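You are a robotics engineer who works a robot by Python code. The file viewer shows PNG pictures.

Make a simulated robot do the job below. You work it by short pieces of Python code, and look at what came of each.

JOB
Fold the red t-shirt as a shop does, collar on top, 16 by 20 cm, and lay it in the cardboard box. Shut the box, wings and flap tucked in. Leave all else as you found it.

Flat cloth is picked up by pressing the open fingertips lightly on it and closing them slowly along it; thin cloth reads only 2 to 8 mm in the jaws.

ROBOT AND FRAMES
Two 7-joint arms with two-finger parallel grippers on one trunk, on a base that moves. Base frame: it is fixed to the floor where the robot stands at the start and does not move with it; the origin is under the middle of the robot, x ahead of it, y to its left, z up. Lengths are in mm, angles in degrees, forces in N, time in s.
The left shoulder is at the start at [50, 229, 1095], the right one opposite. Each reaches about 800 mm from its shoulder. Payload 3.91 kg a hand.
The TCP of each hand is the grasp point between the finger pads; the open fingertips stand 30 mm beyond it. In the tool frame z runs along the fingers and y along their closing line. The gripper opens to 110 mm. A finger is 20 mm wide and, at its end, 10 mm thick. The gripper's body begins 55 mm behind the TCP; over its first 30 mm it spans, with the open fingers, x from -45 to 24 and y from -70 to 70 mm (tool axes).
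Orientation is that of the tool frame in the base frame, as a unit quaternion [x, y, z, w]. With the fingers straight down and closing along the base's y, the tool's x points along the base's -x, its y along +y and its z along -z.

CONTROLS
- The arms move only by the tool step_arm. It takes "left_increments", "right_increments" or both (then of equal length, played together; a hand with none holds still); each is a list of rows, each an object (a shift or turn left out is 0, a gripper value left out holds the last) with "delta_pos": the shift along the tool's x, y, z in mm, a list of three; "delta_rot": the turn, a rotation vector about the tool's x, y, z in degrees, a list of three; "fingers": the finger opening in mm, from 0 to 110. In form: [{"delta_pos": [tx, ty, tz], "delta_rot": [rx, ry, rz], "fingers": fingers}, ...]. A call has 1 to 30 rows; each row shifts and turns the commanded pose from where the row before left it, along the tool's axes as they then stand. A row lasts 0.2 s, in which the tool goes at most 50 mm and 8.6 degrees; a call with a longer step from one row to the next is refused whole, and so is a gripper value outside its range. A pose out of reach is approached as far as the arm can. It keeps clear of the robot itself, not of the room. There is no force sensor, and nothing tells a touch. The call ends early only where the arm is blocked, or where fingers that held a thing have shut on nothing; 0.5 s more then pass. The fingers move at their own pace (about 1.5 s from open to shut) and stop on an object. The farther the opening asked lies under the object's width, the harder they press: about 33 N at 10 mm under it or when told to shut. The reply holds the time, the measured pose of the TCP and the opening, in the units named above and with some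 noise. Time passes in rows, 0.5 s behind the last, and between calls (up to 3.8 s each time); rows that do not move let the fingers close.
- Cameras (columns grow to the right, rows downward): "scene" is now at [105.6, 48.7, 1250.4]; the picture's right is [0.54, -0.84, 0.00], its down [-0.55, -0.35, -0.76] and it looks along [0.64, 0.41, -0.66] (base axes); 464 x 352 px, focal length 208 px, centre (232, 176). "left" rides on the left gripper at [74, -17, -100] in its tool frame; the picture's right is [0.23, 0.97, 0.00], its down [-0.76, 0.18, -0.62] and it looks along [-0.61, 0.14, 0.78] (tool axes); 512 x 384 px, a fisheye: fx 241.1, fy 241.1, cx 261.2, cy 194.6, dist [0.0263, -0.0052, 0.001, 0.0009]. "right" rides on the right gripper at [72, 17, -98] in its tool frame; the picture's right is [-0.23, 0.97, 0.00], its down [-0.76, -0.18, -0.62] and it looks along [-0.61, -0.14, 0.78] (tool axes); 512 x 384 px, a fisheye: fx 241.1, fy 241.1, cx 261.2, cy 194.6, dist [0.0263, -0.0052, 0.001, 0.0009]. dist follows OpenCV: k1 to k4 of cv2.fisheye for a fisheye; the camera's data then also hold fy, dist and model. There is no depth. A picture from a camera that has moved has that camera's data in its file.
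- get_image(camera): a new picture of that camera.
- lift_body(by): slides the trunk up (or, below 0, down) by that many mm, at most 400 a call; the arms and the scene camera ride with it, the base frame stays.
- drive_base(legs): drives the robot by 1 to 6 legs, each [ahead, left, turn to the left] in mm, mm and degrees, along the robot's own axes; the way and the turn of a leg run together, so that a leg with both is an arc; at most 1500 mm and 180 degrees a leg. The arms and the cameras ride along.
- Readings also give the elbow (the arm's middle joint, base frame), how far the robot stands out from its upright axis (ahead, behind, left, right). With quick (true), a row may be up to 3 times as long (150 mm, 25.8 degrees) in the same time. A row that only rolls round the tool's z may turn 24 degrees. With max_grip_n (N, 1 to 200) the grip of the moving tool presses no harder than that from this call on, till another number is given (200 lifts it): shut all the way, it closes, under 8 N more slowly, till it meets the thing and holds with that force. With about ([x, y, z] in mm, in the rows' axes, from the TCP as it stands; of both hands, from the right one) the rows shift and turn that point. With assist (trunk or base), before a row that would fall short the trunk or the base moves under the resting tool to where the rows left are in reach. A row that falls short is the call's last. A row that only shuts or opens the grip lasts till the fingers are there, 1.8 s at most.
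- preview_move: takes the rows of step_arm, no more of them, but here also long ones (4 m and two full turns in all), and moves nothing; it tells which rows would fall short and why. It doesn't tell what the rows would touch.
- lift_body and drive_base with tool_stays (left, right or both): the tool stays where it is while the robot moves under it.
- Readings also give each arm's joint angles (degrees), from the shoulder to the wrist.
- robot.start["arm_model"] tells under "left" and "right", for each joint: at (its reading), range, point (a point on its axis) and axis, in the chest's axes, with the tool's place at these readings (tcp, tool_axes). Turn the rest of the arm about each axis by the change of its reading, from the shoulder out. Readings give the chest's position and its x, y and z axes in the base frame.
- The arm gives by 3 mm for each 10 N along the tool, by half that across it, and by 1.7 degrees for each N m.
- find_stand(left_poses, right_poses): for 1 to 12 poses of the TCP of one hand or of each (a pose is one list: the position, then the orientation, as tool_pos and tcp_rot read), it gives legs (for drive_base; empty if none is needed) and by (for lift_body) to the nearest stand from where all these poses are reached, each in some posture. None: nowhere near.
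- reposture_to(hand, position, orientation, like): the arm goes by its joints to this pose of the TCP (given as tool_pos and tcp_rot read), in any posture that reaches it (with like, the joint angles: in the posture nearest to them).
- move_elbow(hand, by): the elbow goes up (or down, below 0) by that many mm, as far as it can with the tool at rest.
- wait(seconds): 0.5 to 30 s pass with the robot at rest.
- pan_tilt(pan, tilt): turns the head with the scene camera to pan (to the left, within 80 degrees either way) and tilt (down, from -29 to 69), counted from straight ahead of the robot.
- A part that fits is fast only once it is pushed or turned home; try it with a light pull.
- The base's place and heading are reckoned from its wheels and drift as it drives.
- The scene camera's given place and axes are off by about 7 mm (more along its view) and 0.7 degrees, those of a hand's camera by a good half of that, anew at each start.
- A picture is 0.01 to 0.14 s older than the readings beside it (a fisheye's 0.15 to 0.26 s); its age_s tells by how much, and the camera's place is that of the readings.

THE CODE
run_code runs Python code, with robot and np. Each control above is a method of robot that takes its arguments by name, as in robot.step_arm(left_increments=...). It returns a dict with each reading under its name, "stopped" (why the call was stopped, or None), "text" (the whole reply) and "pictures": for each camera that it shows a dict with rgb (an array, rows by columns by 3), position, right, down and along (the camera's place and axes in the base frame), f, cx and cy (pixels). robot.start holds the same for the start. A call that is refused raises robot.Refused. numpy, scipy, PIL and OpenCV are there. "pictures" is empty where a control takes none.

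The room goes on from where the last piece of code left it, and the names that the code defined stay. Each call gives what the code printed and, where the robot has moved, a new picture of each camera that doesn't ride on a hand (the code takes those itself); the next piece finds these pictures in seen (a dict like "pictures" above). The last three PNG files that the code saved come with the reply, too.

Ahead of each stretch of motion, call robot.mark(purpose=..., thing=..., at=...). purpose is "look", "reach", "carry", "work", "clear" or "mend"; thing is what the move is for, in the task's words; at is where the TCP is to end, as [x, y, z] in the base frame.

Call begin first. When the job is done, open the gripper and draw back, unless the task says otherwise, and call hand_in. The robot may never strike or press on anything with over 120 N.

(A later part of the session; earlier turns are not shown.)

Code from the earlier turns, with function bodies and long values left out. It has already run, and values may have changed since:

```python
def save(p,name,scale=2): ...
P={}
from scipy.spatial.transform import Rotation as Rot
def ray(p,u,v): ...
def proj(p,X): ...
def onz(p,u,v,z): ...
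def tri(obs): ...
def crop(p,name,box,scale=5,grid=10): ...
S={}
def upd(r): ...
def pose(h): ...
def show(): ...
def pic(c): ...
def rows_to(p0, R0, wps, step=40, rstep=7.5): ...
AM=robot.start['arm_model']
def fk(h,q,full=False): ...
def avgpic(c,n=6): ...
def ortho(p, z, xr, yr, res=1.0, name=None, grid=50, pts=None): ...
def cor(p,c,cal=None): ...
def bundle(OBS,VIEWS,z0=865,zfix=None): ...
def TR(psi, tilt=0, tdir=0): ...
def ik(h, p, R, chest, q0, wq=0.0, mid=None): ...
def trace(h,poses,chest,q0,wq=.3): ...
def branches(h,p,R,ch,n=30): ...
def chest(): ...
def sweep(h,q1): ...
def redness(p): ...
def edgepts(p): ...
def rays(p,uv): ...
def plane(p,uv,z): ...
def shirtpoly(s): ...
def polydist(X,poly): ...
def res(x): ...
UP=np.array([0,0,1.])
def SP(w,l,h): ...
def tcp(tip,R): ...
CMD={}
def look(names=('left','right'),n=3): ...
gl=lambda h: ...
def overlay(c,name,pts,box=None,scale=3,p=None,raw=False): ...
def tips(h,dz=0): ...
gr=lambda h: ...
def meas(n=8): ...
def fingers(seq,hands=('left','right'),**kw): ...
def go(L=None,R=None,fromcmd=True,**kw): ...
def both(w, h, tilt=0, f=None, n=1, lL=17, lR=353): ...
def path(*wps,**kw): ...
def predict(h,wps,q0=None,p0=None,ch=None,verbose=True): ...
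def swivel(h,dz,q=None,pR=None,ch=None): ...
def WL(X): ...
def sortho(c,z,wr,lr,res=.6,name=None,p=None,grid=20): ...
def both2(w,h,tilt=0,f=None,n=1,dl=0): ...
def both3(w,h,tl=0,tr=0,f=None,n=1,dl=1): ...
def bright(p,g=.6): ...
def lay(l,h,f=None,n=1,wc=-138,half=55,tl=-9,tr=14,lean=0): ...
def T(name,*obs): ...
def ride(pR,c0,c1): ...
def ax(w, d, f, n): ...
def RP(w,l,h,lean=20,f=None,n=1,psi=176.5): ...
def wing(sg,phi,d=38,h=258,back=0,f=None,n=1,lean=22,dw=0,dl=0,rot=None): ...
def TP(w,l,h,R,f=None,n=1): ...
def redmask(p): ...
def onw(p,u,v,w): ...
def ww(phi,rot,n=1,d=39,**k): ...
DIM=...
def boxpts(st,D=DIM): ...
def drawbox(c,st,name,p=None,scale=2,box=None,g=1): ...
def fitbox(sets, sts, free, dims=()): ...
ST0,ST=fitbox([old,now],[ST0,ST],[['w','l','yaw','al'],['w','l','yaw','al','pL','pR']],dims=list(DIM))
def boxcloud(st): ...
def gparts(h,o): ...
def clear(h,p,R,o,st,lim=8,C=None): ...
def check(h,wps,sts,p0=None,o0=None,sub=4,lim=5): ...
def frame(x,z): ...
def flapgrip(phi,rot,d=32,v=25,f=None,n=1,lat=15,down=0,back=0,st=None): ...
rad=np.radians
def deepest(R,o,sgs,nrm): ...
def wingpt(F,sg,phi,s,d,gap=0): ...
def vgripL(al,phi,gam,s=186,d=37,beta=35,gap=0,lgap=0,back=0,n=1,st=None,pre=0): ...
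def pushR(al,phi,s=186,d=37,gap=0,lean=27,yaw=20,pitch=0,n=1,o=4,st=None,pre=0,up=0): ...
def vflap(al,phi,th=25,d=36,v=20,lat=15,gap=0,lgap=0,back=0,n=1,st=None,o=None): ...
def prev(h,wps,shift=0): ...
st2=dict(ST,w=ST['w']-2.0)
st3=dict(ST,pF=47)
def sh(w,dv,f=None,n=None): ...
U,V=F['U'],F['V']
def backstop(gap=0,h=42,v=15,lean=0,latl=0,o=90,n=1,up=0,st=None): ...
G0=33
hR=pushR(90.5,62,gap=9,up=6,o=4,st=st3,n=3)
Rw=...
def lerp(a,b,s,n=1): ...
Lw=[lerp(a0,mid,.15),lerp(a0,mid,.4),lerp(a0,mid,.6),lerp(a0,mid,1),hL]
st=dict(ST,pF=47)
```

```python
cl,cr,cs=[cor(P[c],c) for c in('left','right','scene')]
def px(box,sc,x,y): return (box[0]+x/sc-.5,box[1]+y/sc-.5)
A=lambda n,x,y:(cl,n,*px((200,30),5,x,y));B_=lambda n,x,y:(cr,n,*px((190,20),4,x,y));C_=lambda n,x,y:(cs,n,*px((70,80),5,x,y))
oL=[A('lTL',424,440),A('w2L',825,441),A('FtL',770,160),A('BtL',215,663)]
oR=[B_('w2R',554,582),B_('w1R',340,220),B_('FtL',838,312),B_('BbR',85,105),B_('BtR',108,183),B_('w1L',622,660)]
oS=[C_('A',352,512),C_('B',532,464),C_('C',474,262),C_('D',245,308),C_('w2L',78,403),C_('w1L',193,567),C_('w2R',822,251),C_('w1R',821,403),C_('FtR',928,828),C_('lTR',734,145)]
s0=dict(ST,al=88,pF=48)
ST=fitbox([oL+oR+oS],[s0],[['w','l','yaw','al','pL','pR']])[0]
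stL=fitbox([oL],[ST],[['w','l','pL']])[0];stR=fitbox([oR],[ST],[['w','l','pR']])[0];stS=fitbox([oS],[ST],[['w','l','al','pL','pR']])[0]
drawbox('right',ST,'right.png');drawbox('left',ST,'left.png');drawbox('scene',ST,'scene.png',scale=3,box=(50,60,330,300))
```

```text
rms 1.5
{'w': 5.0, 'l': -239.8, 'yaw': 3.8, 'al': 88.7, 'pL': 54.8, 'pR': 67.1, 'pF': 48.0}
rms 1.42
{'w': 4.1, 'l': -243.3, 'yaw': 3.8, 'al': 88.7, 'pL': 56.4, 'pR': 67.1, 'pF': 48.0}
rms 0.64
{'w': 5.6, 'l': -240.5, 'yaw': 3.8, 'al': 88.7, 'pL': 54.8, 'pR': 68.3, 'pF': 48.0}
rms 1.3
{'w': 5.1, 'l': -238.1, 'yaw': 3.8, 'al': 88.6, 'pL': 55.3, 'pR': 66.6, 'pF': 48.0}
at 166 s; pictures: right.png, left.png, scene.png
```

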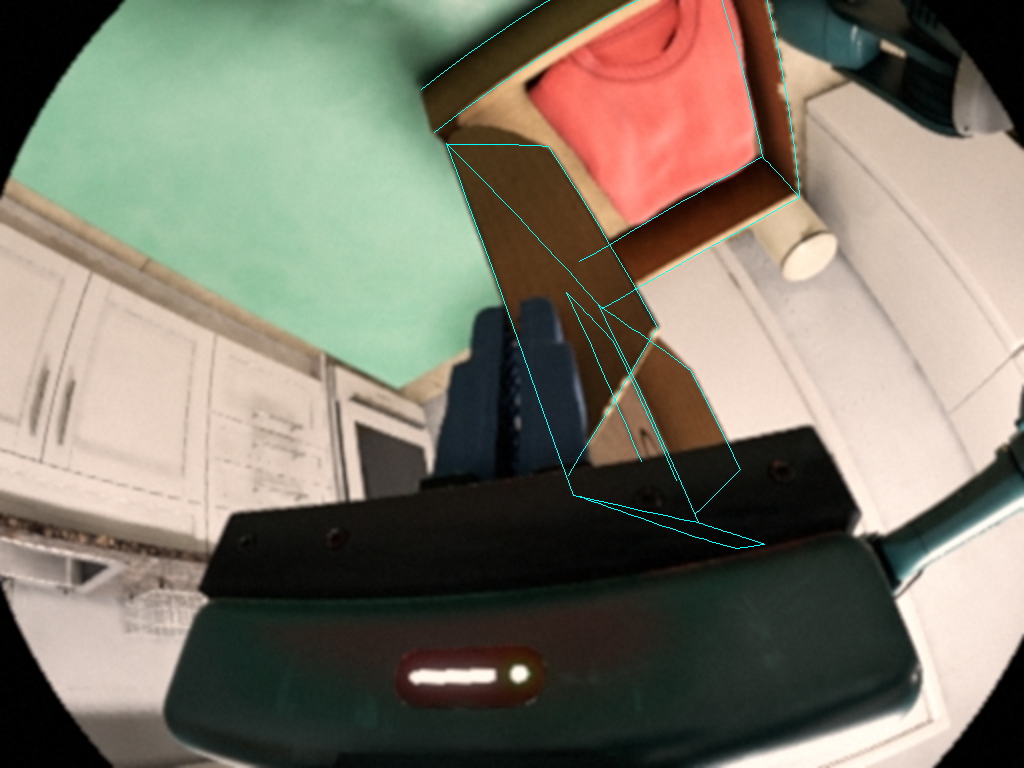

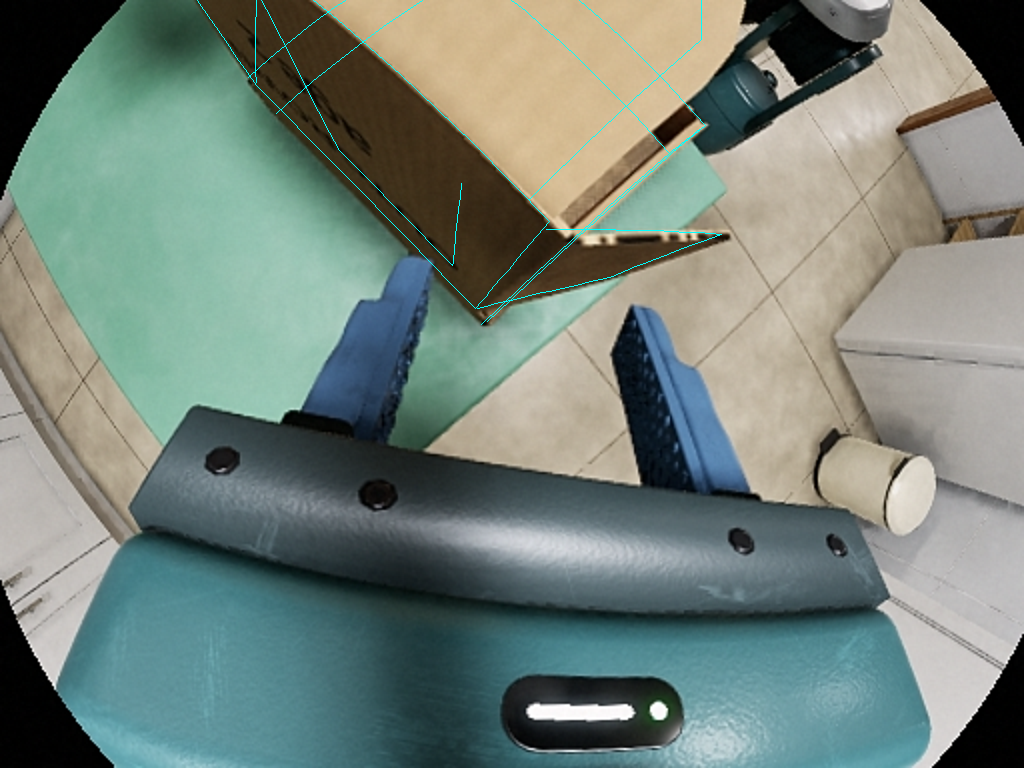

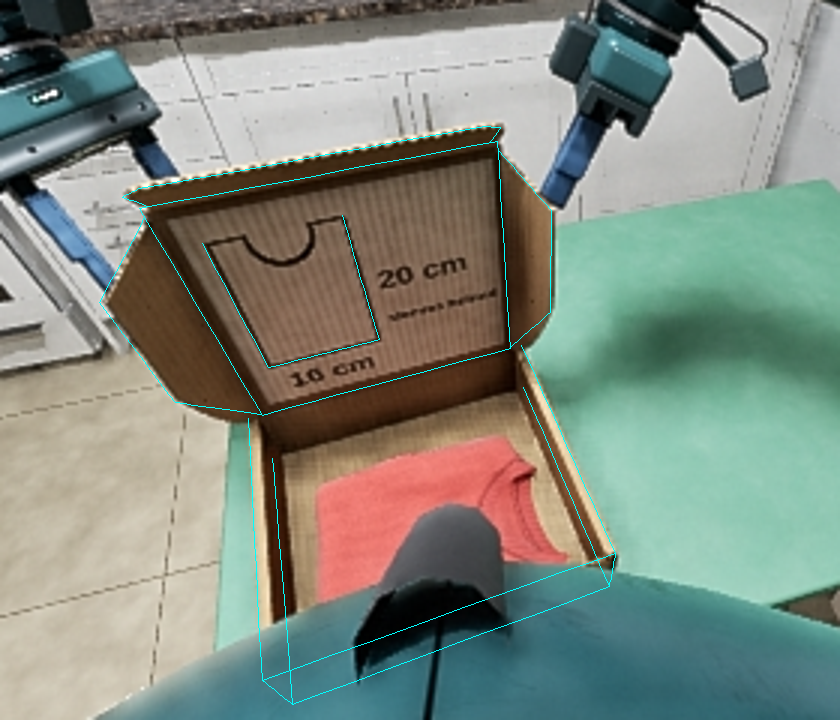

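```python
sL=dict(ST,l=-242.,w=4.5);sR=dict(ST,l=-240.3,w=5.6);offR=np.array([1.8,1.8,-.8])
def VL(al,phi,gam,o=None,s=186,d=37,beta=35,gap=0,lgap=0,n=1,pre=0,st=None):
    w=vgripL(al,phi,gam,s=s,d=d,beta=beta,gap=gap,lgap=lgap,n=n,st=st or sL,pre=pre)
    if o is None: return w
    Q,F=boxpts(dict(st or sL,al=al));X,nW=wingpt(F,-1,phi,s-pre,d,gap);R=w[1];sg=1 if R.apply([0,1,0])@nW>0 else -1
    return (X-deepest(R,o,[sg],nW),R,o,n)
def PR(al,phi,**k):
    w=pushR(al,phi,lean=k.pop('lean',35),yaw=25,st=sR,**k);return (w[0]+offR,w[1],None,w[3])
OL=round(VL(88.7,98,G0,lgap=1)[2]);print(OL)
A0=88.7
Lw=[VL(A0,55,G0,OL,gap=1.5,n=3)]+[VL(A0,55+dl,G0,OL,pre=p,n=2) for dl,p in((10,0),(21,.5),(32,1.5),(43,2.5))]
Rw=[PR(A0,67,gap=1.5,n=3)]+[PR(A0,67+dl,pre=p,n=2) for dl,p in((10,0),(21,.5),(32,1.5),(42,2.5))]
for w,wr,dl in zip(Lw,Rw,(0,10,21,32,43)):
    s_=dict(ST,pL=55+dl,pR=67+dl);print(clear('left',w[0],w[1],OL,dict(s_,l=-242,w=4.5),7),clear('right',wr[0]-offR,wr[1],4,dict(s_,l=-240.3,w=5.6),7))
for a,g in((55,55),(19,75)):
    w=VL(a,98,g,OL);wr=PR(a,108);s_=dict(ST,al=a,pL=98,pR=108);print(clear('left',w[0],w[1],OL,dict(s_,l=-242,w=4.5),7),clear('right',wr[0]-offR,wr[1],4,dict(s_,l=-240.3,w=5.6),7))
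predict('left',Lw+[VL(55,98,55,OL),VL(19,98,75,OL)]);predict('right',Rw+[PR(55,108),PR(19,108)])
```

```text
68
[('f+', 'wingL', 0.8)] [('f+', 'wingR', 0.7), ('F+', 'wingR', 6.0)]
[('f-', 'lid', 3.6), ('f+', 'wingL', 0.0)] [('f+', 'wingR', -0.3), ('f-', 'wingR', 6.4), ('F+', 'wingR', 5.7)]
[('f-', 'lid', 1.7), ('f+', 'wingL', -0.3), ('F+', 'wingL', 6.8)] [('f+', 'wingR', -0.9), ('f-', 'wingR', 4.3)]
[('f-', 'lid', -0.2), ('f+', 'wingL', -0.6), ('F+', 'wingL', 5.6)] [('f+', 'wingR', -1.1), ('f-', 'wingR', 1.9)]
[('f-', 'lid', 0.1), ('f+', 'wingL', -0.2), ('F+', 'wingL', 4.0)] [('f+', 'wingR', -0.3), ('f-', 'wingR', 0.6)]
[('f-', 'lid', 0.6), ('f+', 'wingL', 0.1), ('F+', 'wingL', 6.8)] [('f+', 'wingR', -1.1), ('f-', 'wingR', 1.4), ('F+', 'wingR', 4.7)]
[('f-', 'lid', 0.5), ('f+', 'wingL', 0.1)] [('F+', 'lid', 6.9), ('f+', 'wingR', -0.6), ('f-', 'wingR', 3.4), ('F+', 'wingR', 2.0)]
l [ 690.  446. 1135.] [ 96.  43. -94.  74. 126. -97.  80.] err 0.0 marg 18 elb [ 535.  692. 1286.]
l [ 686.  440. 1135.] [ 96.  43. -94.  75. 126. -97.  81.] err 0.0 marg 18 elb [ 535.  691. 1286.]
l [ 683.  433. 1134.] [ 96.  43. -94.  76. 126. -96.  82.] err 0.0 marg 19 elb [ 536.  689. 1286.]
l [ 682.  426. 1133.] [ 96.  42. -94.  76. 126. -95.  82.] err 0.0 marg 20 elb [ 538.  686. 1286.]
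l [ 682.  419. 1132.] [ 96.  41. -94.  76. 126. -95.  83.] err 0.0 marg 20 elb [ 541.  681. 1286.]
l [ 578.  422. 1093.] [ 91.  62. -93. 116. 115. -69.  85.] err 0.0 marg 28 elb [ 473.  774. 1265.]
l [512. 422. 997.] [  78.   71. -102.  134.   82.  -44.   82.] err 0.0 marg 10 elb [ 430.  805. 1234.]
r [ 657.  150. 1130.] [ 84.  34. -76.  81. 112. -79. -26.] err 0.0 marg 36 elb [ 402. -111. 1239.]
r [ 654.  157. 1130.] [ 84.  34. -77.  82. 112. -78. -25.] err 0.0 marg 37 elb [ 403. -110. 1239.]
r [ 653.  164. 1129.] [ 84.  34. -77.  83. 112. -78. -24.] err 0.0 marg 37 elb [ 405. -108. 1239.]
r [ 653.  171. 1128.] [ 84.  33. -77.  83. 111. -77. -23.] err 0.0 marg 38 elb [ 408. -105. 1239.]
r [ 654.  178. 1127.] [ 84.  32. -77.  83. 111. -77. -23.] err 0.0 marg 38 elb [ 411. -101. 1238.]
r [ 558.  177. 1076.] [ 77.  46. -80. 109. 105. -67. -14.] err 0.0 marg 35 elb [ 353. -152. 1216.]
r [506. 176. 971.] [ 66.  50. -87. 115.  93. -55. -15.] err 0.0 marg 29 elb [ 320. -163. 1175.]
at 166 s; pictures: none, as the robot has not moved
```

```python
robot.mark(purpose='work',thing='wings of the cardboard box',at=[float(x) for x in Rw[-1][0]])
go(Lw,Rw)
st=dict(ST,pL=94,pR=105)
look();p=avgpic('scene');drawbox('right',st,'right.png');drawbox('left',st,'left.png');drawbox('scene',st,'scene.png',scale=3,box=(50,60,330,300))
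```

```text
left at [ 682.   420.2 1133.5] err [0.2 1.2 1.3] rot [ 0.3  0.  -0.4] grip 67.9 q [97.0, 40.0, -95.0, 75.0, 127.0, -95.0, 82.0] elb [541.0, 680.0, 1290.0]
right at [ 652.8  175.6 1128. ] err [-1.5 -2.   0.8] rot [-0.2 -0.  -0.1] grip 3.4 q [84.0, 32.0, -76.0, 83.0, 111.0, -78.0, -23.0] elb [409.0, -103.0, 1237.0]
at 169 s; pictures: scene, right.png, left.png, scene.png
```

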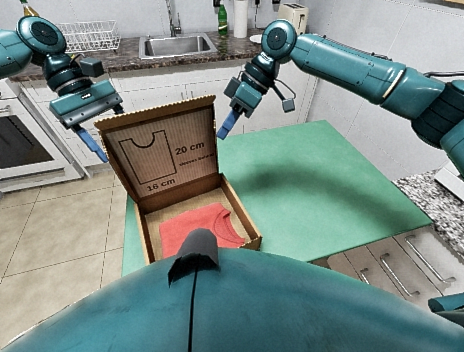

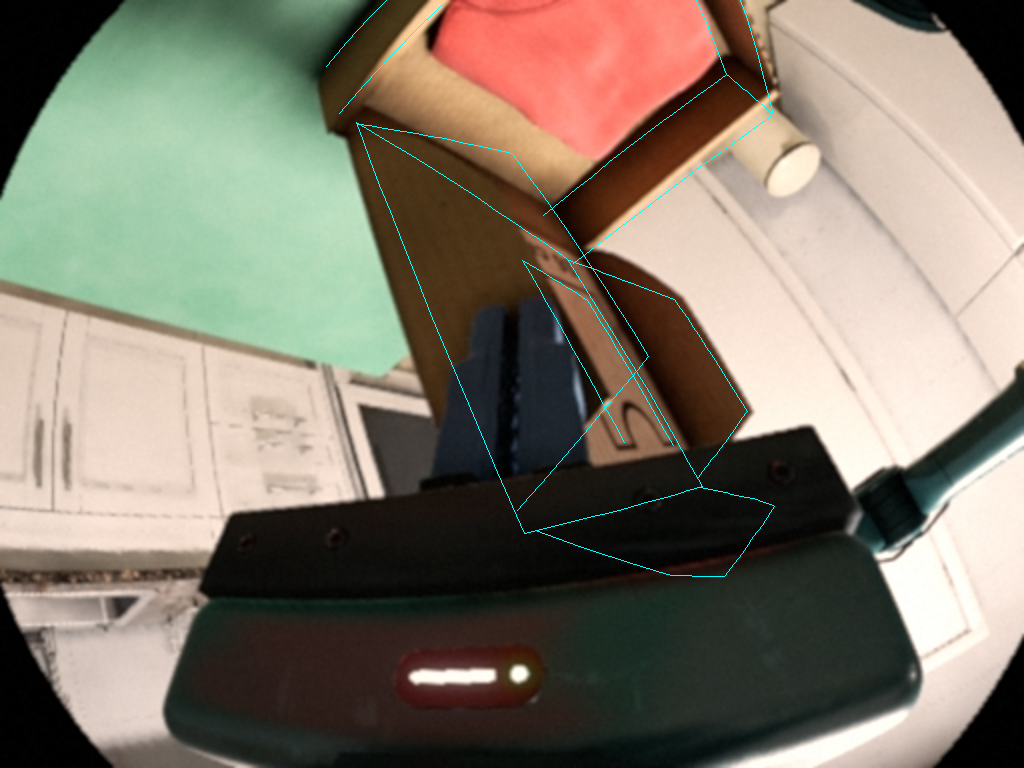

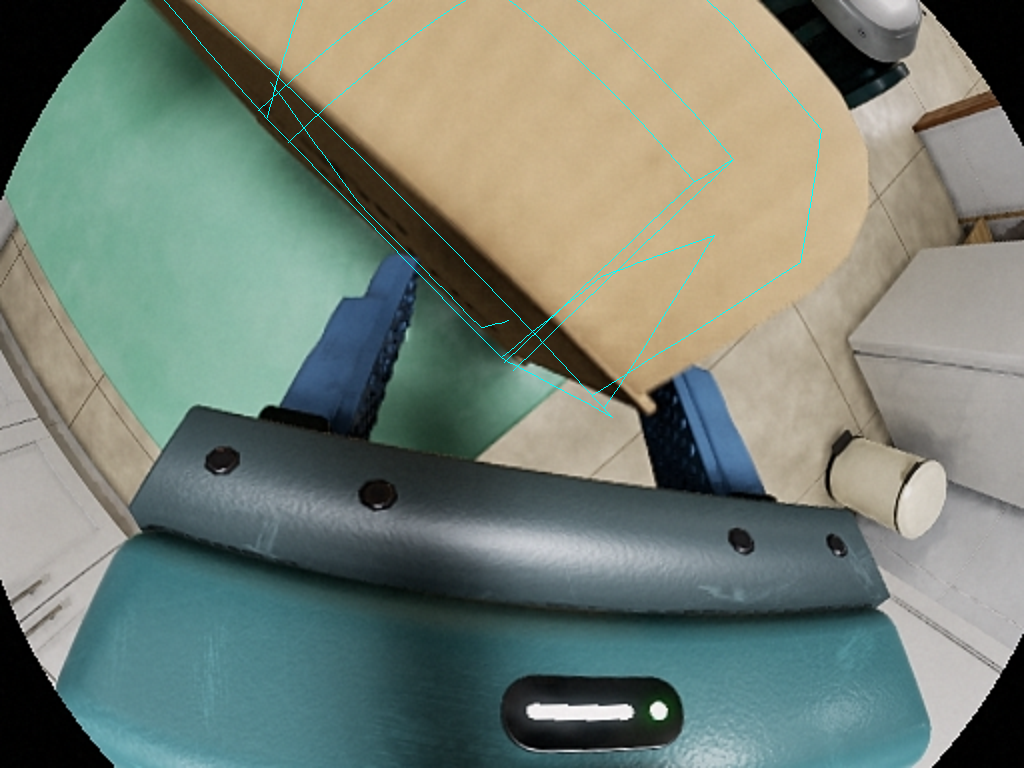

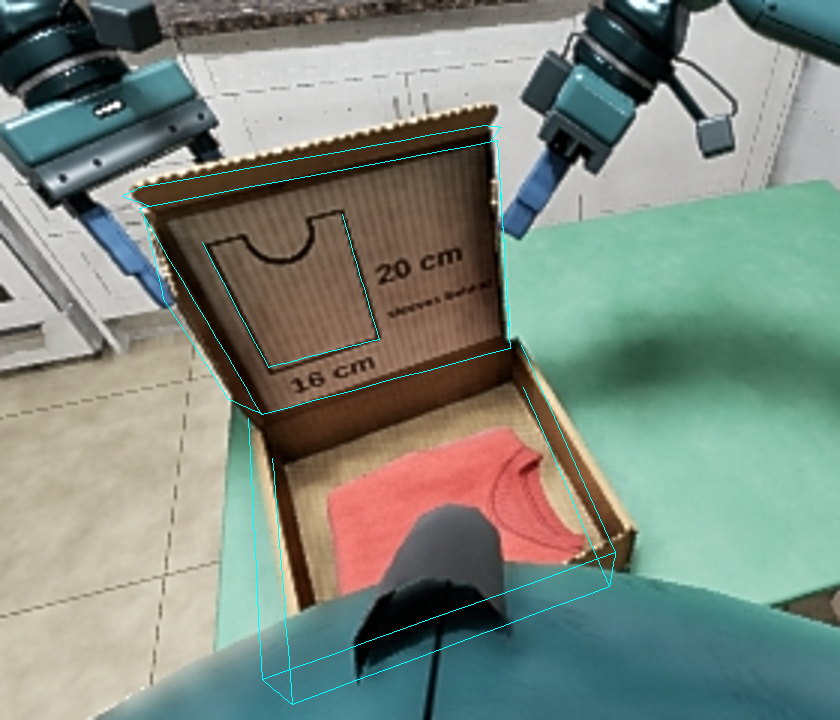

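```python
crop(bright(P['left'],.8),'a.png',(220,40,450,230),4)
crop(bright(P['right'],.6),'b.png',(150,20,400,250),4)
crop(bright(P['scene'],.8),'c.png',(80,80,280,270),5)
```

```text
at 169 s; pictures: a.png, b.png, c.png
```

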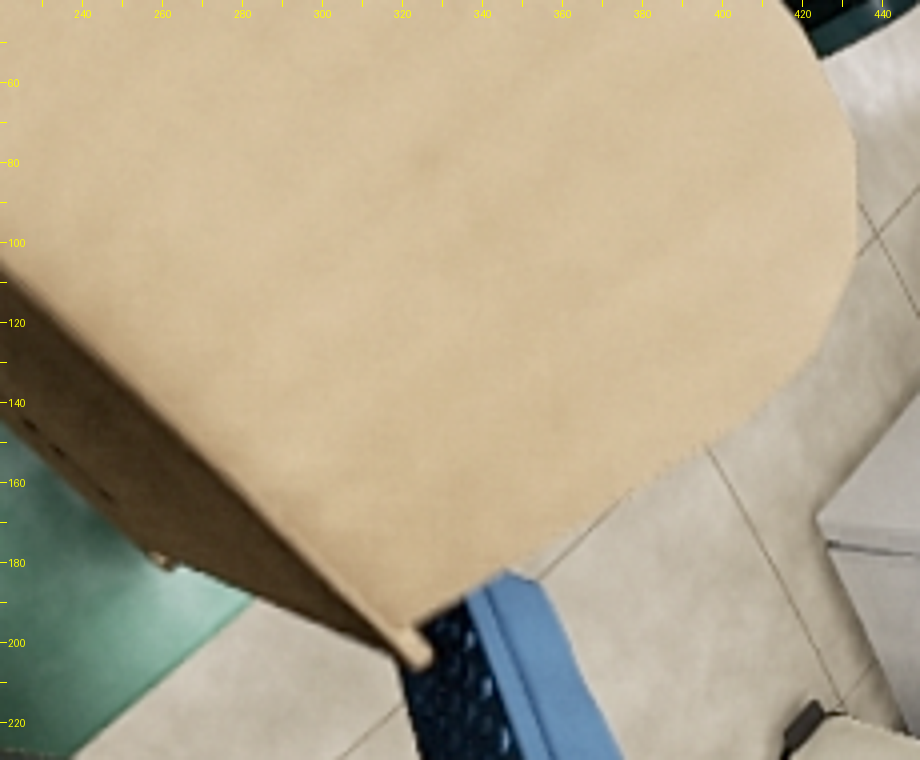

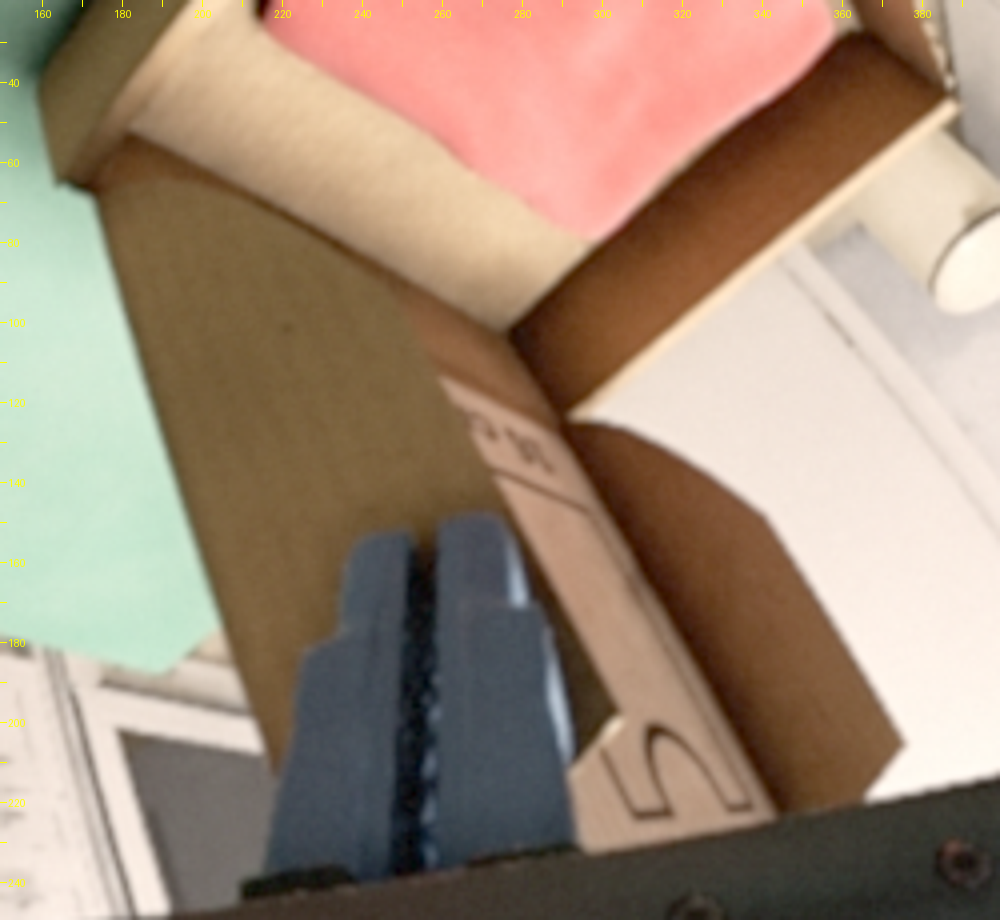

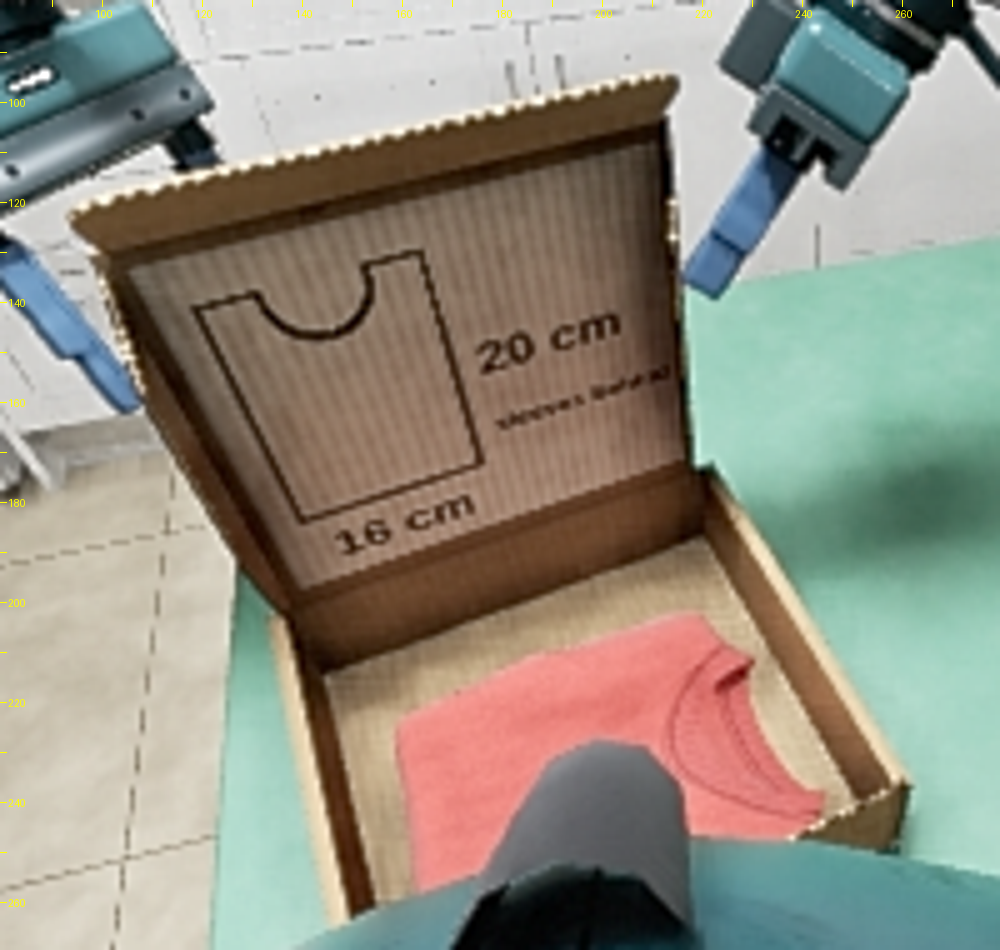

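```python
cl,cr,cs=[cor(P[c],c) for c in('left','right','scene')]
A=lambda n,x,y:(cl,n,*px((220,40),4,x,y));B_=lambda n,x,y:(cr,n,*px((150,20),4,x,y));C_=lambda n,x,y:(cs,n,*px((80,80),5,x,y))
oL=[A('lTL',425,662),A('f0L',410,628),A('BtL',168,570)]
oR=[B_('w2R',622,716),B_('w1R',400,300),B_('FtL',957,110),B_('BbR',38,92),B_('BtR',57,182),B_('w1L',768,516),B_('w2L',905,744),B_('BiL',505,333),B_('D',751,806),B_('C',637,817),B_('A',590,512),B_('hL',567,420)]
oS=[C_('A',302,523),C_('B',482,461),C_('C',420,253),C_('D',195,309),C_('w2L',142,385),C_('w2R',674,242),C_('FtR',908,786),C_('lTR',667,115),C_('BiL',327,672),C_('BiR',703,535),C_('BtR',712,466),C_('BtL',272,617)]
s0=dict(ST,yaw=8,pL=94,pR=100,pF=48)
ST=fitbox([oL+oR+oS],[s0],[['w','l','yaw','al','pL','pR']])[0]
stR=fitbox([oR],[ST],[['w','l','yaw','al','pL','pR']])[0];stS=fitbox([oS],[ST],[['w','l','yaw','al','pL','pR']])[0];stL=fitbox([oL],[ST],[['w','l']])[0]
def where(h,st):
    Q,F=boxpts(st);p,R=pose(h);o=S[h+'_gripper_width']
    for sg in(1,-1):
        for x in(-8.5,8.5):
            for y in(o/2+.5,o/2+9):
                X=p+R.apply([x,sg*y,29])-F['H'];print(h,sg,x,round(y,1),'v %.1f s %.1f n %.1f'%(X@F['V'],X@F['S'],X@F['N']),'h %.0f'%(X[2]+69))
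where('left',stL);where('right',stR)
drawbox('right',ST,'right.png');drawbox('left',ST,'left.png');drawbox('scene',ST,'scene.png',scale=3,box=(50,60,330,300))
```

```text
rms 1.76
{'w': 4.4, 'l': -241.1, 'yaw': 9.0, 'al': 90.7, 'pL': 96.7, 'pR': 115.9, 'pF': 48.0}
rms 0.96
{'w': 4.5, 'l': -242.7, 'yaw': 9.1, 'al': 90.8, 'pL': 88.7, 'pR': 115.6, 'pF': 48.0}
rms 0.72
{'w': 3.4, 'l': -238.3, 'yaw': 8.9, 'al': 91.4, 'pL': 95.6, 'pR': 111.0, 'pF': 48.0}
rms 2.64
{'w': 1.5, 'l': -245.4, 'yaw': 9.0, 'al': 90.7, 'pL': 96.7, 'pR': 115.9, 'pF': 48.0}
left 1 -8.5 34.5 v -126.1 s 174.9 n 16.5 h 244
left 1 -8.5 43.0 v -133.5 s 174.8 n 20.7 h 244
left 1 8.5 34.5 v -119.1 s 183.7 n 29.3 h 253
left 1 8.5 43.0 v -126.5 s 183.6 n 33.4 h 253
left -1 -8.5 34.5 v -66.0 s 175.9 n -17.3 h 245
left -1 -8.5 43.0 v -58.6 s 176.0 n -21.4 h 245
left -1 8.5 34.5 v -59.0 s 184.7 n -4.5 h 254
left -1 8.5 43.0 v -51.6 s 184.8 n -8.7 h 254
right 1 -8.5 2.2 v 114.0 s 179.5 n 43.9 h 249
right 1 -8.5 10.7 v 109.9 s 181.8 n 51.0 h 251
right 1 8.5 2.2 v 125.3 s 170.9 n 53.3 h 241
right 1 8.5 10.7 v 121.2 s 173.2 n 60.4 h 243
right -1 -8.5 2.2 v 116.2 s 178.3 n 40.3 h 248
right -1 -8.5 10.7 v 120.3 s 176.0 n 33.2 h 245
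right -1 8.5 2.2 v 127.5 s 169.7 n 49.7 h 239
right -1 8.5 10.7 v 131.6 s 167.4 n 42.6 h 237
at 169 s; pictures: right.png, left.png, scene.png
```

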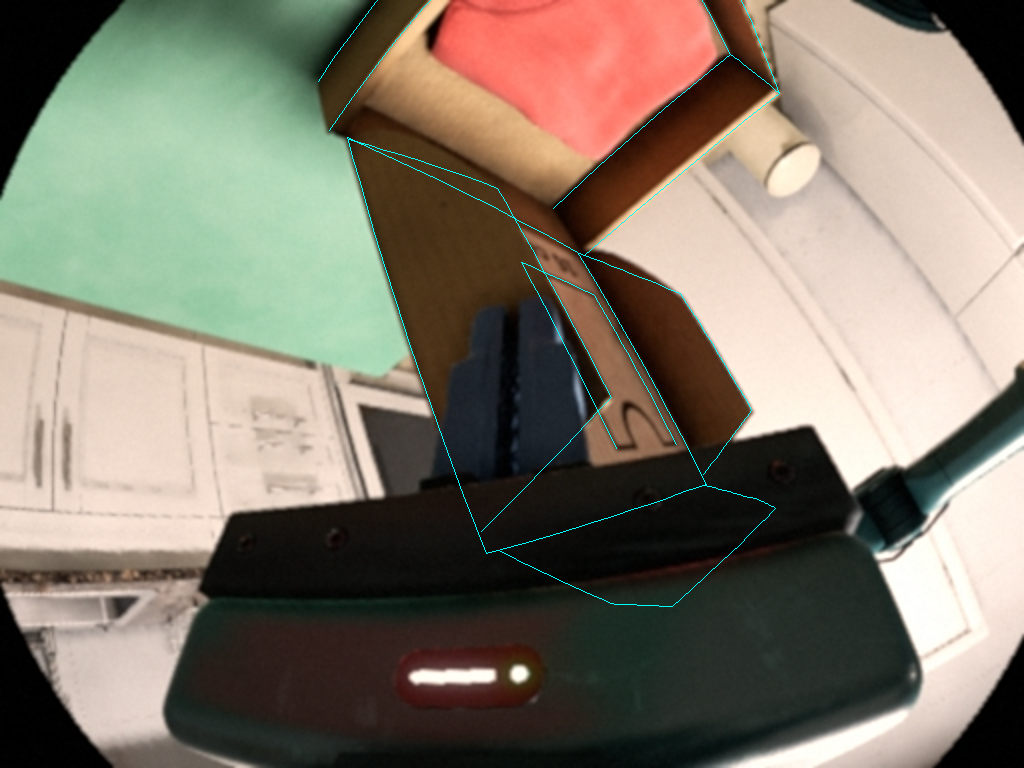

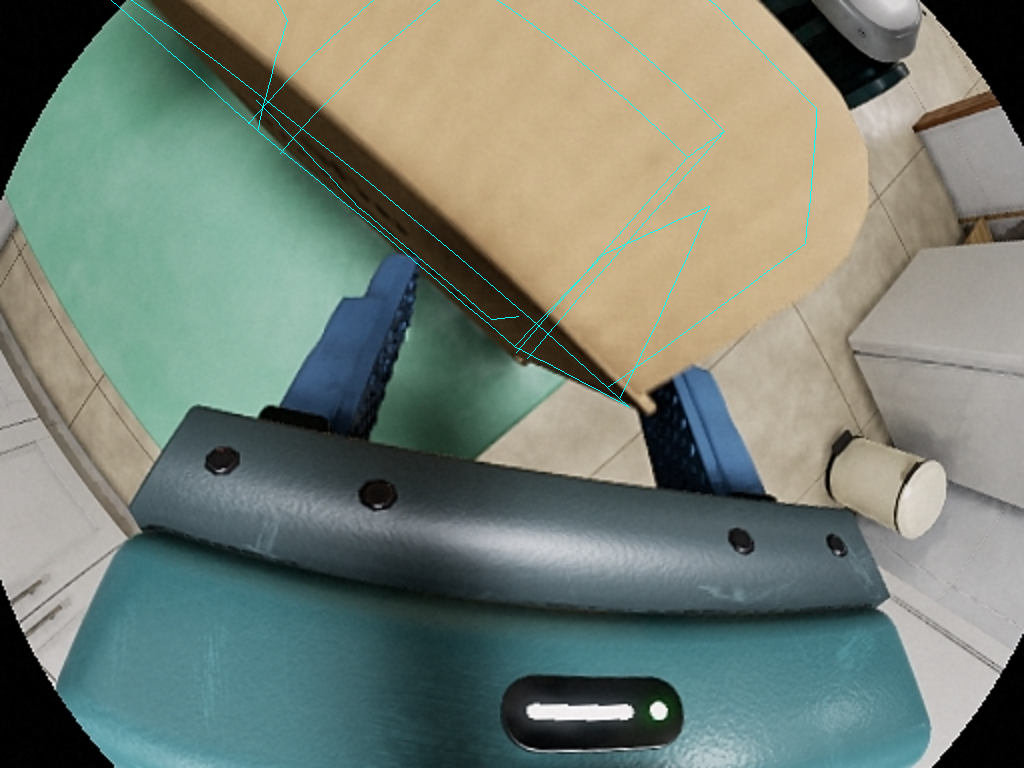

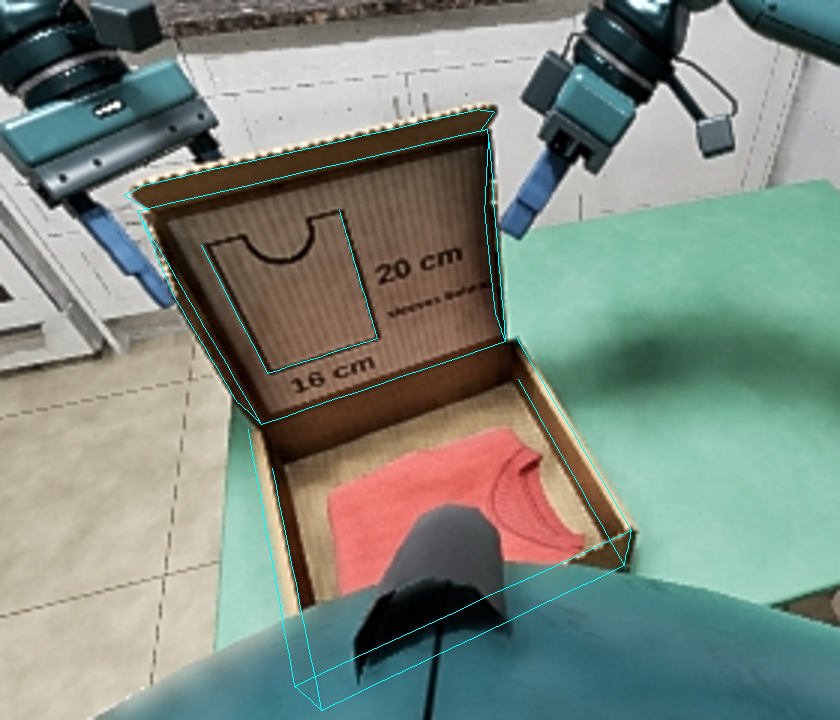

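```python
print(AM['right']['range'])
def VG(sg,al,phi,gam,o,st,s=186,beta=35,gap=0,lgap=0,cam=1,n=1,f=True,ret=False):
    # straddle: inner finger on the lid's back, outer finger on wing sg at angle phi
    Q,F=boxpts(dict(st,al=al));b=rad(beta);g=rad(gam);N=F['N']
    e=-sg*F['V']*np.sin(b)+N*np.cos(b);z=-F['S']*np.cos(g)+e*np.sin(g);x=cam*(F['S']*np.sin(g)+e*np.cos(g));R=frame(x,z)
    p_=rad(phi);nW=sg*F['V']*np.sin(p_)-N*np.cos(p_);k=1 if R.apply([0,1,0])@F['V']*sg>0 else -1
    co=deepest(R,o,[k],nW);ci=deepest(R,o,[-k],-N)
    nn=(co-ci)@N-1.5-lgap                       # n of the outer contact
    v=DIM['hc']+(1.5+gap+nn*np.cos(p_))/np.sin(p_)
    p=F['lid'](sg*v,s,nn)-co
    if ret: return nn,v,(p+ci-F['H'])@F['V']
    return (p,R,o if f else None,n)
s4=dict(ST,pL=55,pR=67)
for o in(72,76,80):print('L',o,np.round(VG(-1,80,96,35,o,s4,ret=True),1))
for o in(56,58,60):print('R',o,np.round(VG(1,80,98,35,o,s4,ret=True),1))
for cam in(1,-1):
    print('cam',cam)
    W=[VG(1,90.7,67,30,58,s4,gap=12,lgap=10,cam=cam),VG(1,80,98,38,58,s4,cam=cam),VG(1,50,98,57,58,s4,cam=cam),VG(1,21,98,75,58,s4,cam=cam)]
    q=predict('right',W)
    for w,a,p in zip(W,(90.7,80,50,21),(67,98,98,98)):print(clear('right',w[0],w[1],58,dict(s4,al=a,pR=p,pL=96),12))
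    print('turn from now',np.degrees((CMD['right'][1].inv()*W[0][1]).magnitude()).round(),'turn to flap',np.degrees((W[-1][1].inv()*vflap(21,48,st=s4)[1]).magnitude()).round())
predict('left',[VG(-1,90.7,55,30,76,s4,gap=6,lgap=4),VG(-1,80,96,38,76,s4),VG(-1,50,96,57,76,s4),VG(-1,21,96,75,76,s4)]);
```

```text
[[-66.0, 170.0], [-23.0, 147.0], [-147.0, 147.0], [2.0, 144.0], [-164.0, 164.0], [-115.0, 115.0], [-172.0, 172.0]]
L 72 [ 40.4 119.  -59.3]
L 76 [ 42.7 118.8 -55.7]
L 80 [ 45.  118.6 -52.2]
R 56 [ 31.2 118.9  72.2]
R 58 [ 32.3 118.8  70.4]
R 60 [ 33.5 118.6  68.6]
cam 1
r [ 713.  183. 1136.] [  94.  -12.  -96.    6.  117. -115.   42.] err 13.5 marg 0 elb [ 481.  120. 1283.]
r [ 665.  204. 1130.] [  87.   -9.  -70.   19.  103. -115. -172.] err 481.0 marg 0 elb [ 483.  100. 1254.]
r [ 577.  193. 1083.] [  58.   23.  -47.   93.   90. -106. -172.] err 410.6 marg 0 elb [ 401.  -58. 1120.]
r [ 527.  187. 1004.] [  52.   40.  -61.  109.   90.  -79. -172.] err 468.7 marg 0 elb [ 334. -126. 1116.]
[('f+', 'lid', 8.3), ('f-', 'wingR', 10.3)]
[('f+', 'lid', 0.3), ('F+', 'lid', 8.7), ('f-', 'wingR', -0.2), ('F-', 'wingR', 4.6)]
[('f+', 'lid', 0.2), ('f-', 'wingR', -0.2), ('F-', 'wingR', 7.2)]
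[('f+', 'lid', 0.2), ('f-', 'wingR', -0.2), ('F-', 'wingR', 8.6)]
turn from now 102.0 turn to flap 115.0
cam -1
r [ 713.  183. 1136.] [  93.   -4.  -85.   21.  109. -113. -130.] err 15.8 marg 2 elb [ 482.   79. 1280.]
r [ 665.  204. 1130.] [   4.  -23.  -87.    2.  119. -115. -172.] err 743.0 marg 0 elb [219. 229. 985.]
r [ 577.  193. 1083.] [ -66.  -23. -136.    2.   62.  -79. -172.] err 1101.6 marg 0 elb [ -58.  279. 1161.]
r [ 527.  187. 1004.] [  53.  -23. -107.    2.   82. -109. -172.] err 311.5 marg 0 elb [ 412.  190. 1088.]
[('f-', 'lid', 8.3), ('f+', 'wingR', 10.3)]
[('f-', 'lid', 0.3), ('F-', 'lid', 8.7), ('f+', 'wingR', -0.2), ('F+', 'wingR', 4.6)]
[('f-', 'lid', 0.2), ('f+', 'wingR', -0.2), ('F+', 'wingR', 7.2)]
[('f-', 'lid', 0.2), ('f+', 'wingR', -0.2), ('F+', 'wingR', 8.6)]
turn from now 87.0 turn to flap 74.0
l [ 675.  454. 1136.] [ 98.  47. -96.  81. 126. -94.  87.] err 0.0 marg 21 elb [ 522.  712. 1292.]
l [ 640.  412. 1129.] [ 97.  50. -95.  94. 124. -83.  93.] err 0.0 marg 32 elb [ 516.  723. 1288.]
l [ 553.  407. 1080.] [ 93.  64. -97. 125. 107. -60.  96.] err 0.0 marg 19 elb [ 467.  779. 1267.]
l [504. 403. 999.] [  81.   68. -106.  136.   75.  -43.   97.] err 0.0 marg 8 elb [ 448.  793. 1236.]
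at 169 s; pictures: none, as the robot has not moved
```

```python
def margins(h,W,ch=None,q0=None,p0=None):
    ch=chest() if ch is None else ch;q=np.array(S[h+'_joint angles'] if q0 is None else q0,float);p,R=p0 or CMD[h];mm=99;ee=0;qs=[]
    for w in W:
        rv=(R.inv()*w[1]).as_rotvec()
        for s in np.linspace(0,1,6)[1:]:
            q,err,m,el=ik(h,p+(np.array(w[0])-p)*s,R*Rot.from_rotvec(rv*s),ch,q);mm=min(mm,m);ee=max(ee,err)
        p,R=np.array(w[0],float),w[1];qs.append(q.round().astype(int).tolist())
    return round(mm),round(ee,1),qs
for b in(45,55,65):
    o=round(33.5/np.sin(rad(b)))
    for g0,g1 in((15,45),(22,50),(22,65),(30,55)):
        W=[VG(1,90,67,g0,o,s4,beta=b,gap=10,lgap=6,cam=-1),VG(1,80,98,g0+4,o,s4,beta=b,cam=-1),VG(1,50,98,(g0+g1)/2,o,s4,beta=b,cam=-1),VG(1,21,98,g1,o,s4,beta=b,cam=-1)]
        m=margins('right',W);c=[min([x[2] for x in clear('right',w[0],w[1],o,dict(s4,al=a,pR=p,pL=96),20) if x[0][0]!='f']+[20]) for w,a,p in zip(W,(90,80,50,21),(67,98,98,98))]
        print(b,o,g0,g1,m[:2],m[2][0],m[2][-1],c,np.round(VG(1,80,98,g0,o,s4,beta=b,cam=-1,ret=True)),np.degrees((CMD['right'][1].inv()*W[0][1]).magnitude()).round(),np.degrees((W[-1][1].inv()*vflap(21,48,st=s4)[1]).magnitude()).round())
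```

```text
45 47 15 45 (11, np.float64(0.0)) [93, 8, -81, 49, 101, -104, -108] [60, 58, -85, 132, 53, -42, -91] [8.3, 2.7, 5.1, 7.7] [ 32. 119.  85.] 80.0 60.0
45 47 22 50 (8, np.float64(0.0)) [92, 5, -80, 39, 104, -107, -113] [59, 58, -81, 129, 66, -44, -102] [9.8, 4.1, 5.9, 8.5] [ 32. 119.  85.] 79.0 61.0
45 47 22 65 (8, np.float64(0.0)) [92, 5, -80, 39, 104, -107, -113] [58, 53, -75, 117, 93, -54, -125] [9.8, 4.1, 7.4, 10.6] [ 32. 119.  85.] 79.0 66.0
45 47 30 55 (2, np.float64(0.0)) [92, -3, -80, 21, 106, -113, -122] [57, 56, -77, 125, 76, -47, -111] [11.6, 5.6, 7.1, 9.1] [ 32. 119.  85.] 77.0 63.0
55 41 15 45 (14, np.float64(0.0)) [92, 11, -81, 54, 101, -101, -97] [56, 62, -84, 130, 56, -31, -92] [7.7, 3.1, 4.5, 7.4] [ 33. 119.  95.] 71.0 56.0
55 41 22 50 (11, np.float64(0.0)) [91, 9, -79, 46, 105, -104, -101] [54, 62, -80, 127, 72, -33, -106] [9.8, 4.0, 5.7, 8.1] [ 33. 119.  95.] 69.0 57.0
55 41 22 65 (11, np.float64(0.0)) [91, 9, -79, 46, 105, -104, -101] [51, 56, -71, 115, 102, -48, -133] [9.8, 4.0, 7.1, 10.3] [ 33. 119.  95.] 69.0 64.0
55 41 30 55 (7, np.float64(0.0)) [90, 6, -77, 36, 108, -108, -107] [50, 60, -74, 123, 84, -38, -118] [12.3, 5.2, 7.0, 8.7] [ 33. 119.  95.] 67.0 59.0
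65 37 15 45 (14, np.float64(0.0)) [92, 14, -81, 58, 102, -99, -86] [53, 65, -86, 128, 59, -19, -92] [12.2, 1.9, 3.4, 5.6] [ 33. 119. 103.] 62.0 53.0
65 37 22 50 (15, np.float64(0.0)) [90, 14, -78, 53, 105, -100, -90] [50, 64, -80, 125, 83, -23, -115] [14.7, 3.3, 3.9, 6.0] [ 33. 119. 103.] 59.0 55.0
65 37 22 65 (15, np.float64(0.0)) [90, 14, -78, 53, 105, -100, -90] [43, 58, -66, 113, 113, -43, -144] [14.7, 3.3, 5.5, 7.6] [ 33. 119. 103.] 59.0 63.0
65 37 30 55 (13, np.float64(0.0)) [88, 13, -76, 46, 110, -102, -94] [44, 62, -71, 121, 97, -30, -129] [17.4, 3.7, 5.2, 6.2] [ 33. 119. 103.] 58.0 57.0
at 169 s; pictures: none, as the robot has not moved
```

```python
Q,F=boxpts(ST);U,V=F['U'],F['V'];s4=dict(ST,al=89.3,pL=55,pR=67,l=-241.5,w=4)
BR,OR_,GR0,GR1=48,45,20,50
cL=(*CMD['left'],None,1);cR=(*CMD['right'],None,1)
hR=VG(1,89.3,67,GR0,OR_,s4,beta=BR,gap=9,lgap=7,cam=-1,n=4);hL=VG(-1,89.3,55,G0,76,dict(s4,l=-243),gap=6,lgap=5,n=3)
r2=sh(cR,V*46+UP*2,n=4);m=lerp((r2[0],r2[1],4,1),hR,.55,n=6);m=sh(m,V*13,f=OR_)
Rw=[sh(cR,V*1,n=1),sh(cR,V*22+UP*1,n=3),sh(cR,V*46+UP*2,n=3),m,hR]
l2=sh(cL,-V*31+UP*2+U*1,n=3)
Lw=[sh(cL,-V*4,n=1),sh(cL,-V*17+UP*1,n=3),l2,lerp((l2[0],l2[1],76,1),hL,.6),hL]
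check('right',Rw[3:],s4,p0=Rw[2][:2],o0=4,lim=9,sub=6);check('left',Lw[3:],dict(s4,l=-243),p0=Lw[2][:2],lim=9)
print(margins('right',Rw));print(margins('left',Lw));print(hL[0]-l2[0])
go(Lw,Rw,preview=True)
```

```text
right 0 {('f+', 'wingR'): 3.7}
right 1 {('f+', 'wingR'): 7.3, ('f-', 'lid'): 3.3, ('f-', 'wingR'): 3.3, ('F-', 'lid'): 9.0, ('F-', 'wingR'): 9.0}
left 0 {('f-', 'lid'): 4.6, ('f+', 'wingL'): 5.5}
left 1 {('f-', 'lid'): 3.7, ('f+', 'wingL'): 4.3}
(10, np.float64(0.0), [[84, 32, -76, 83, 111, -77, -23], [84, 34, -76, 82, 112, -79, -26], [83, 36, -75, 80, 112, -81, -29], [88, 21, -76, 59, 110, -98, -73], [92, 8, -80, 47, 103, -105, -107]])
(19, np.float64(0.0), [[97, 41, -95, 76, 127, -95, 82], [97, 43, -95, 77, 127, -95, 82], [97, 45, -95, 77, 127, -96, 80], [97, 47, -95, 80, 127, -94, 84], [97, 48, -95, 81, 127, -93, 86]])
[-7.74722804  5.43147636  0.53701976]
18 rows: every row is in reach
at 169 s; pictures: scene
```

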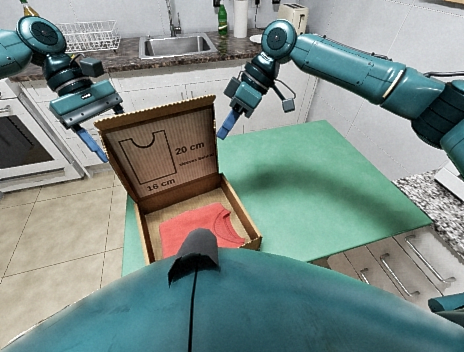

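```python
robot.mark(purpose='mend',thing='wings of the cardboard box',at=[float(x) for x in hR[0]])
go(Lw[:3],Rw[:3])
look();p=avgpic('scene');drawbox('right',s4,'right.png',g=.7);drawbox('left',s4,'left.png');drawbox('scene',s4,'scene.png',scale=5,box=(70,80,270,270),g=.8)
```

```text
left at [ 680.4  450.8 1134.6] err [0.6 0.9 0.4] rot [-0.  -0.  -0.2] grip 67.6 q [97.0, 45.0, -95.0, 77.0, 126.0, -96.0, 80.0] elb [530.0, 701.0, 1288.0]
right at [ 657.3  129.5 1130.2] err [-1.4 -2.3  1. ] rot [-0.  -0.2 -0.1] grip 3.5 q [84.0, 36.0, -76.0, 81.0, 113.0, -80.0, -29.0] elb [395.0, -119.0, 1240.0]
at 170 s; pictures: scene, right.png, left.png, scene.png
```

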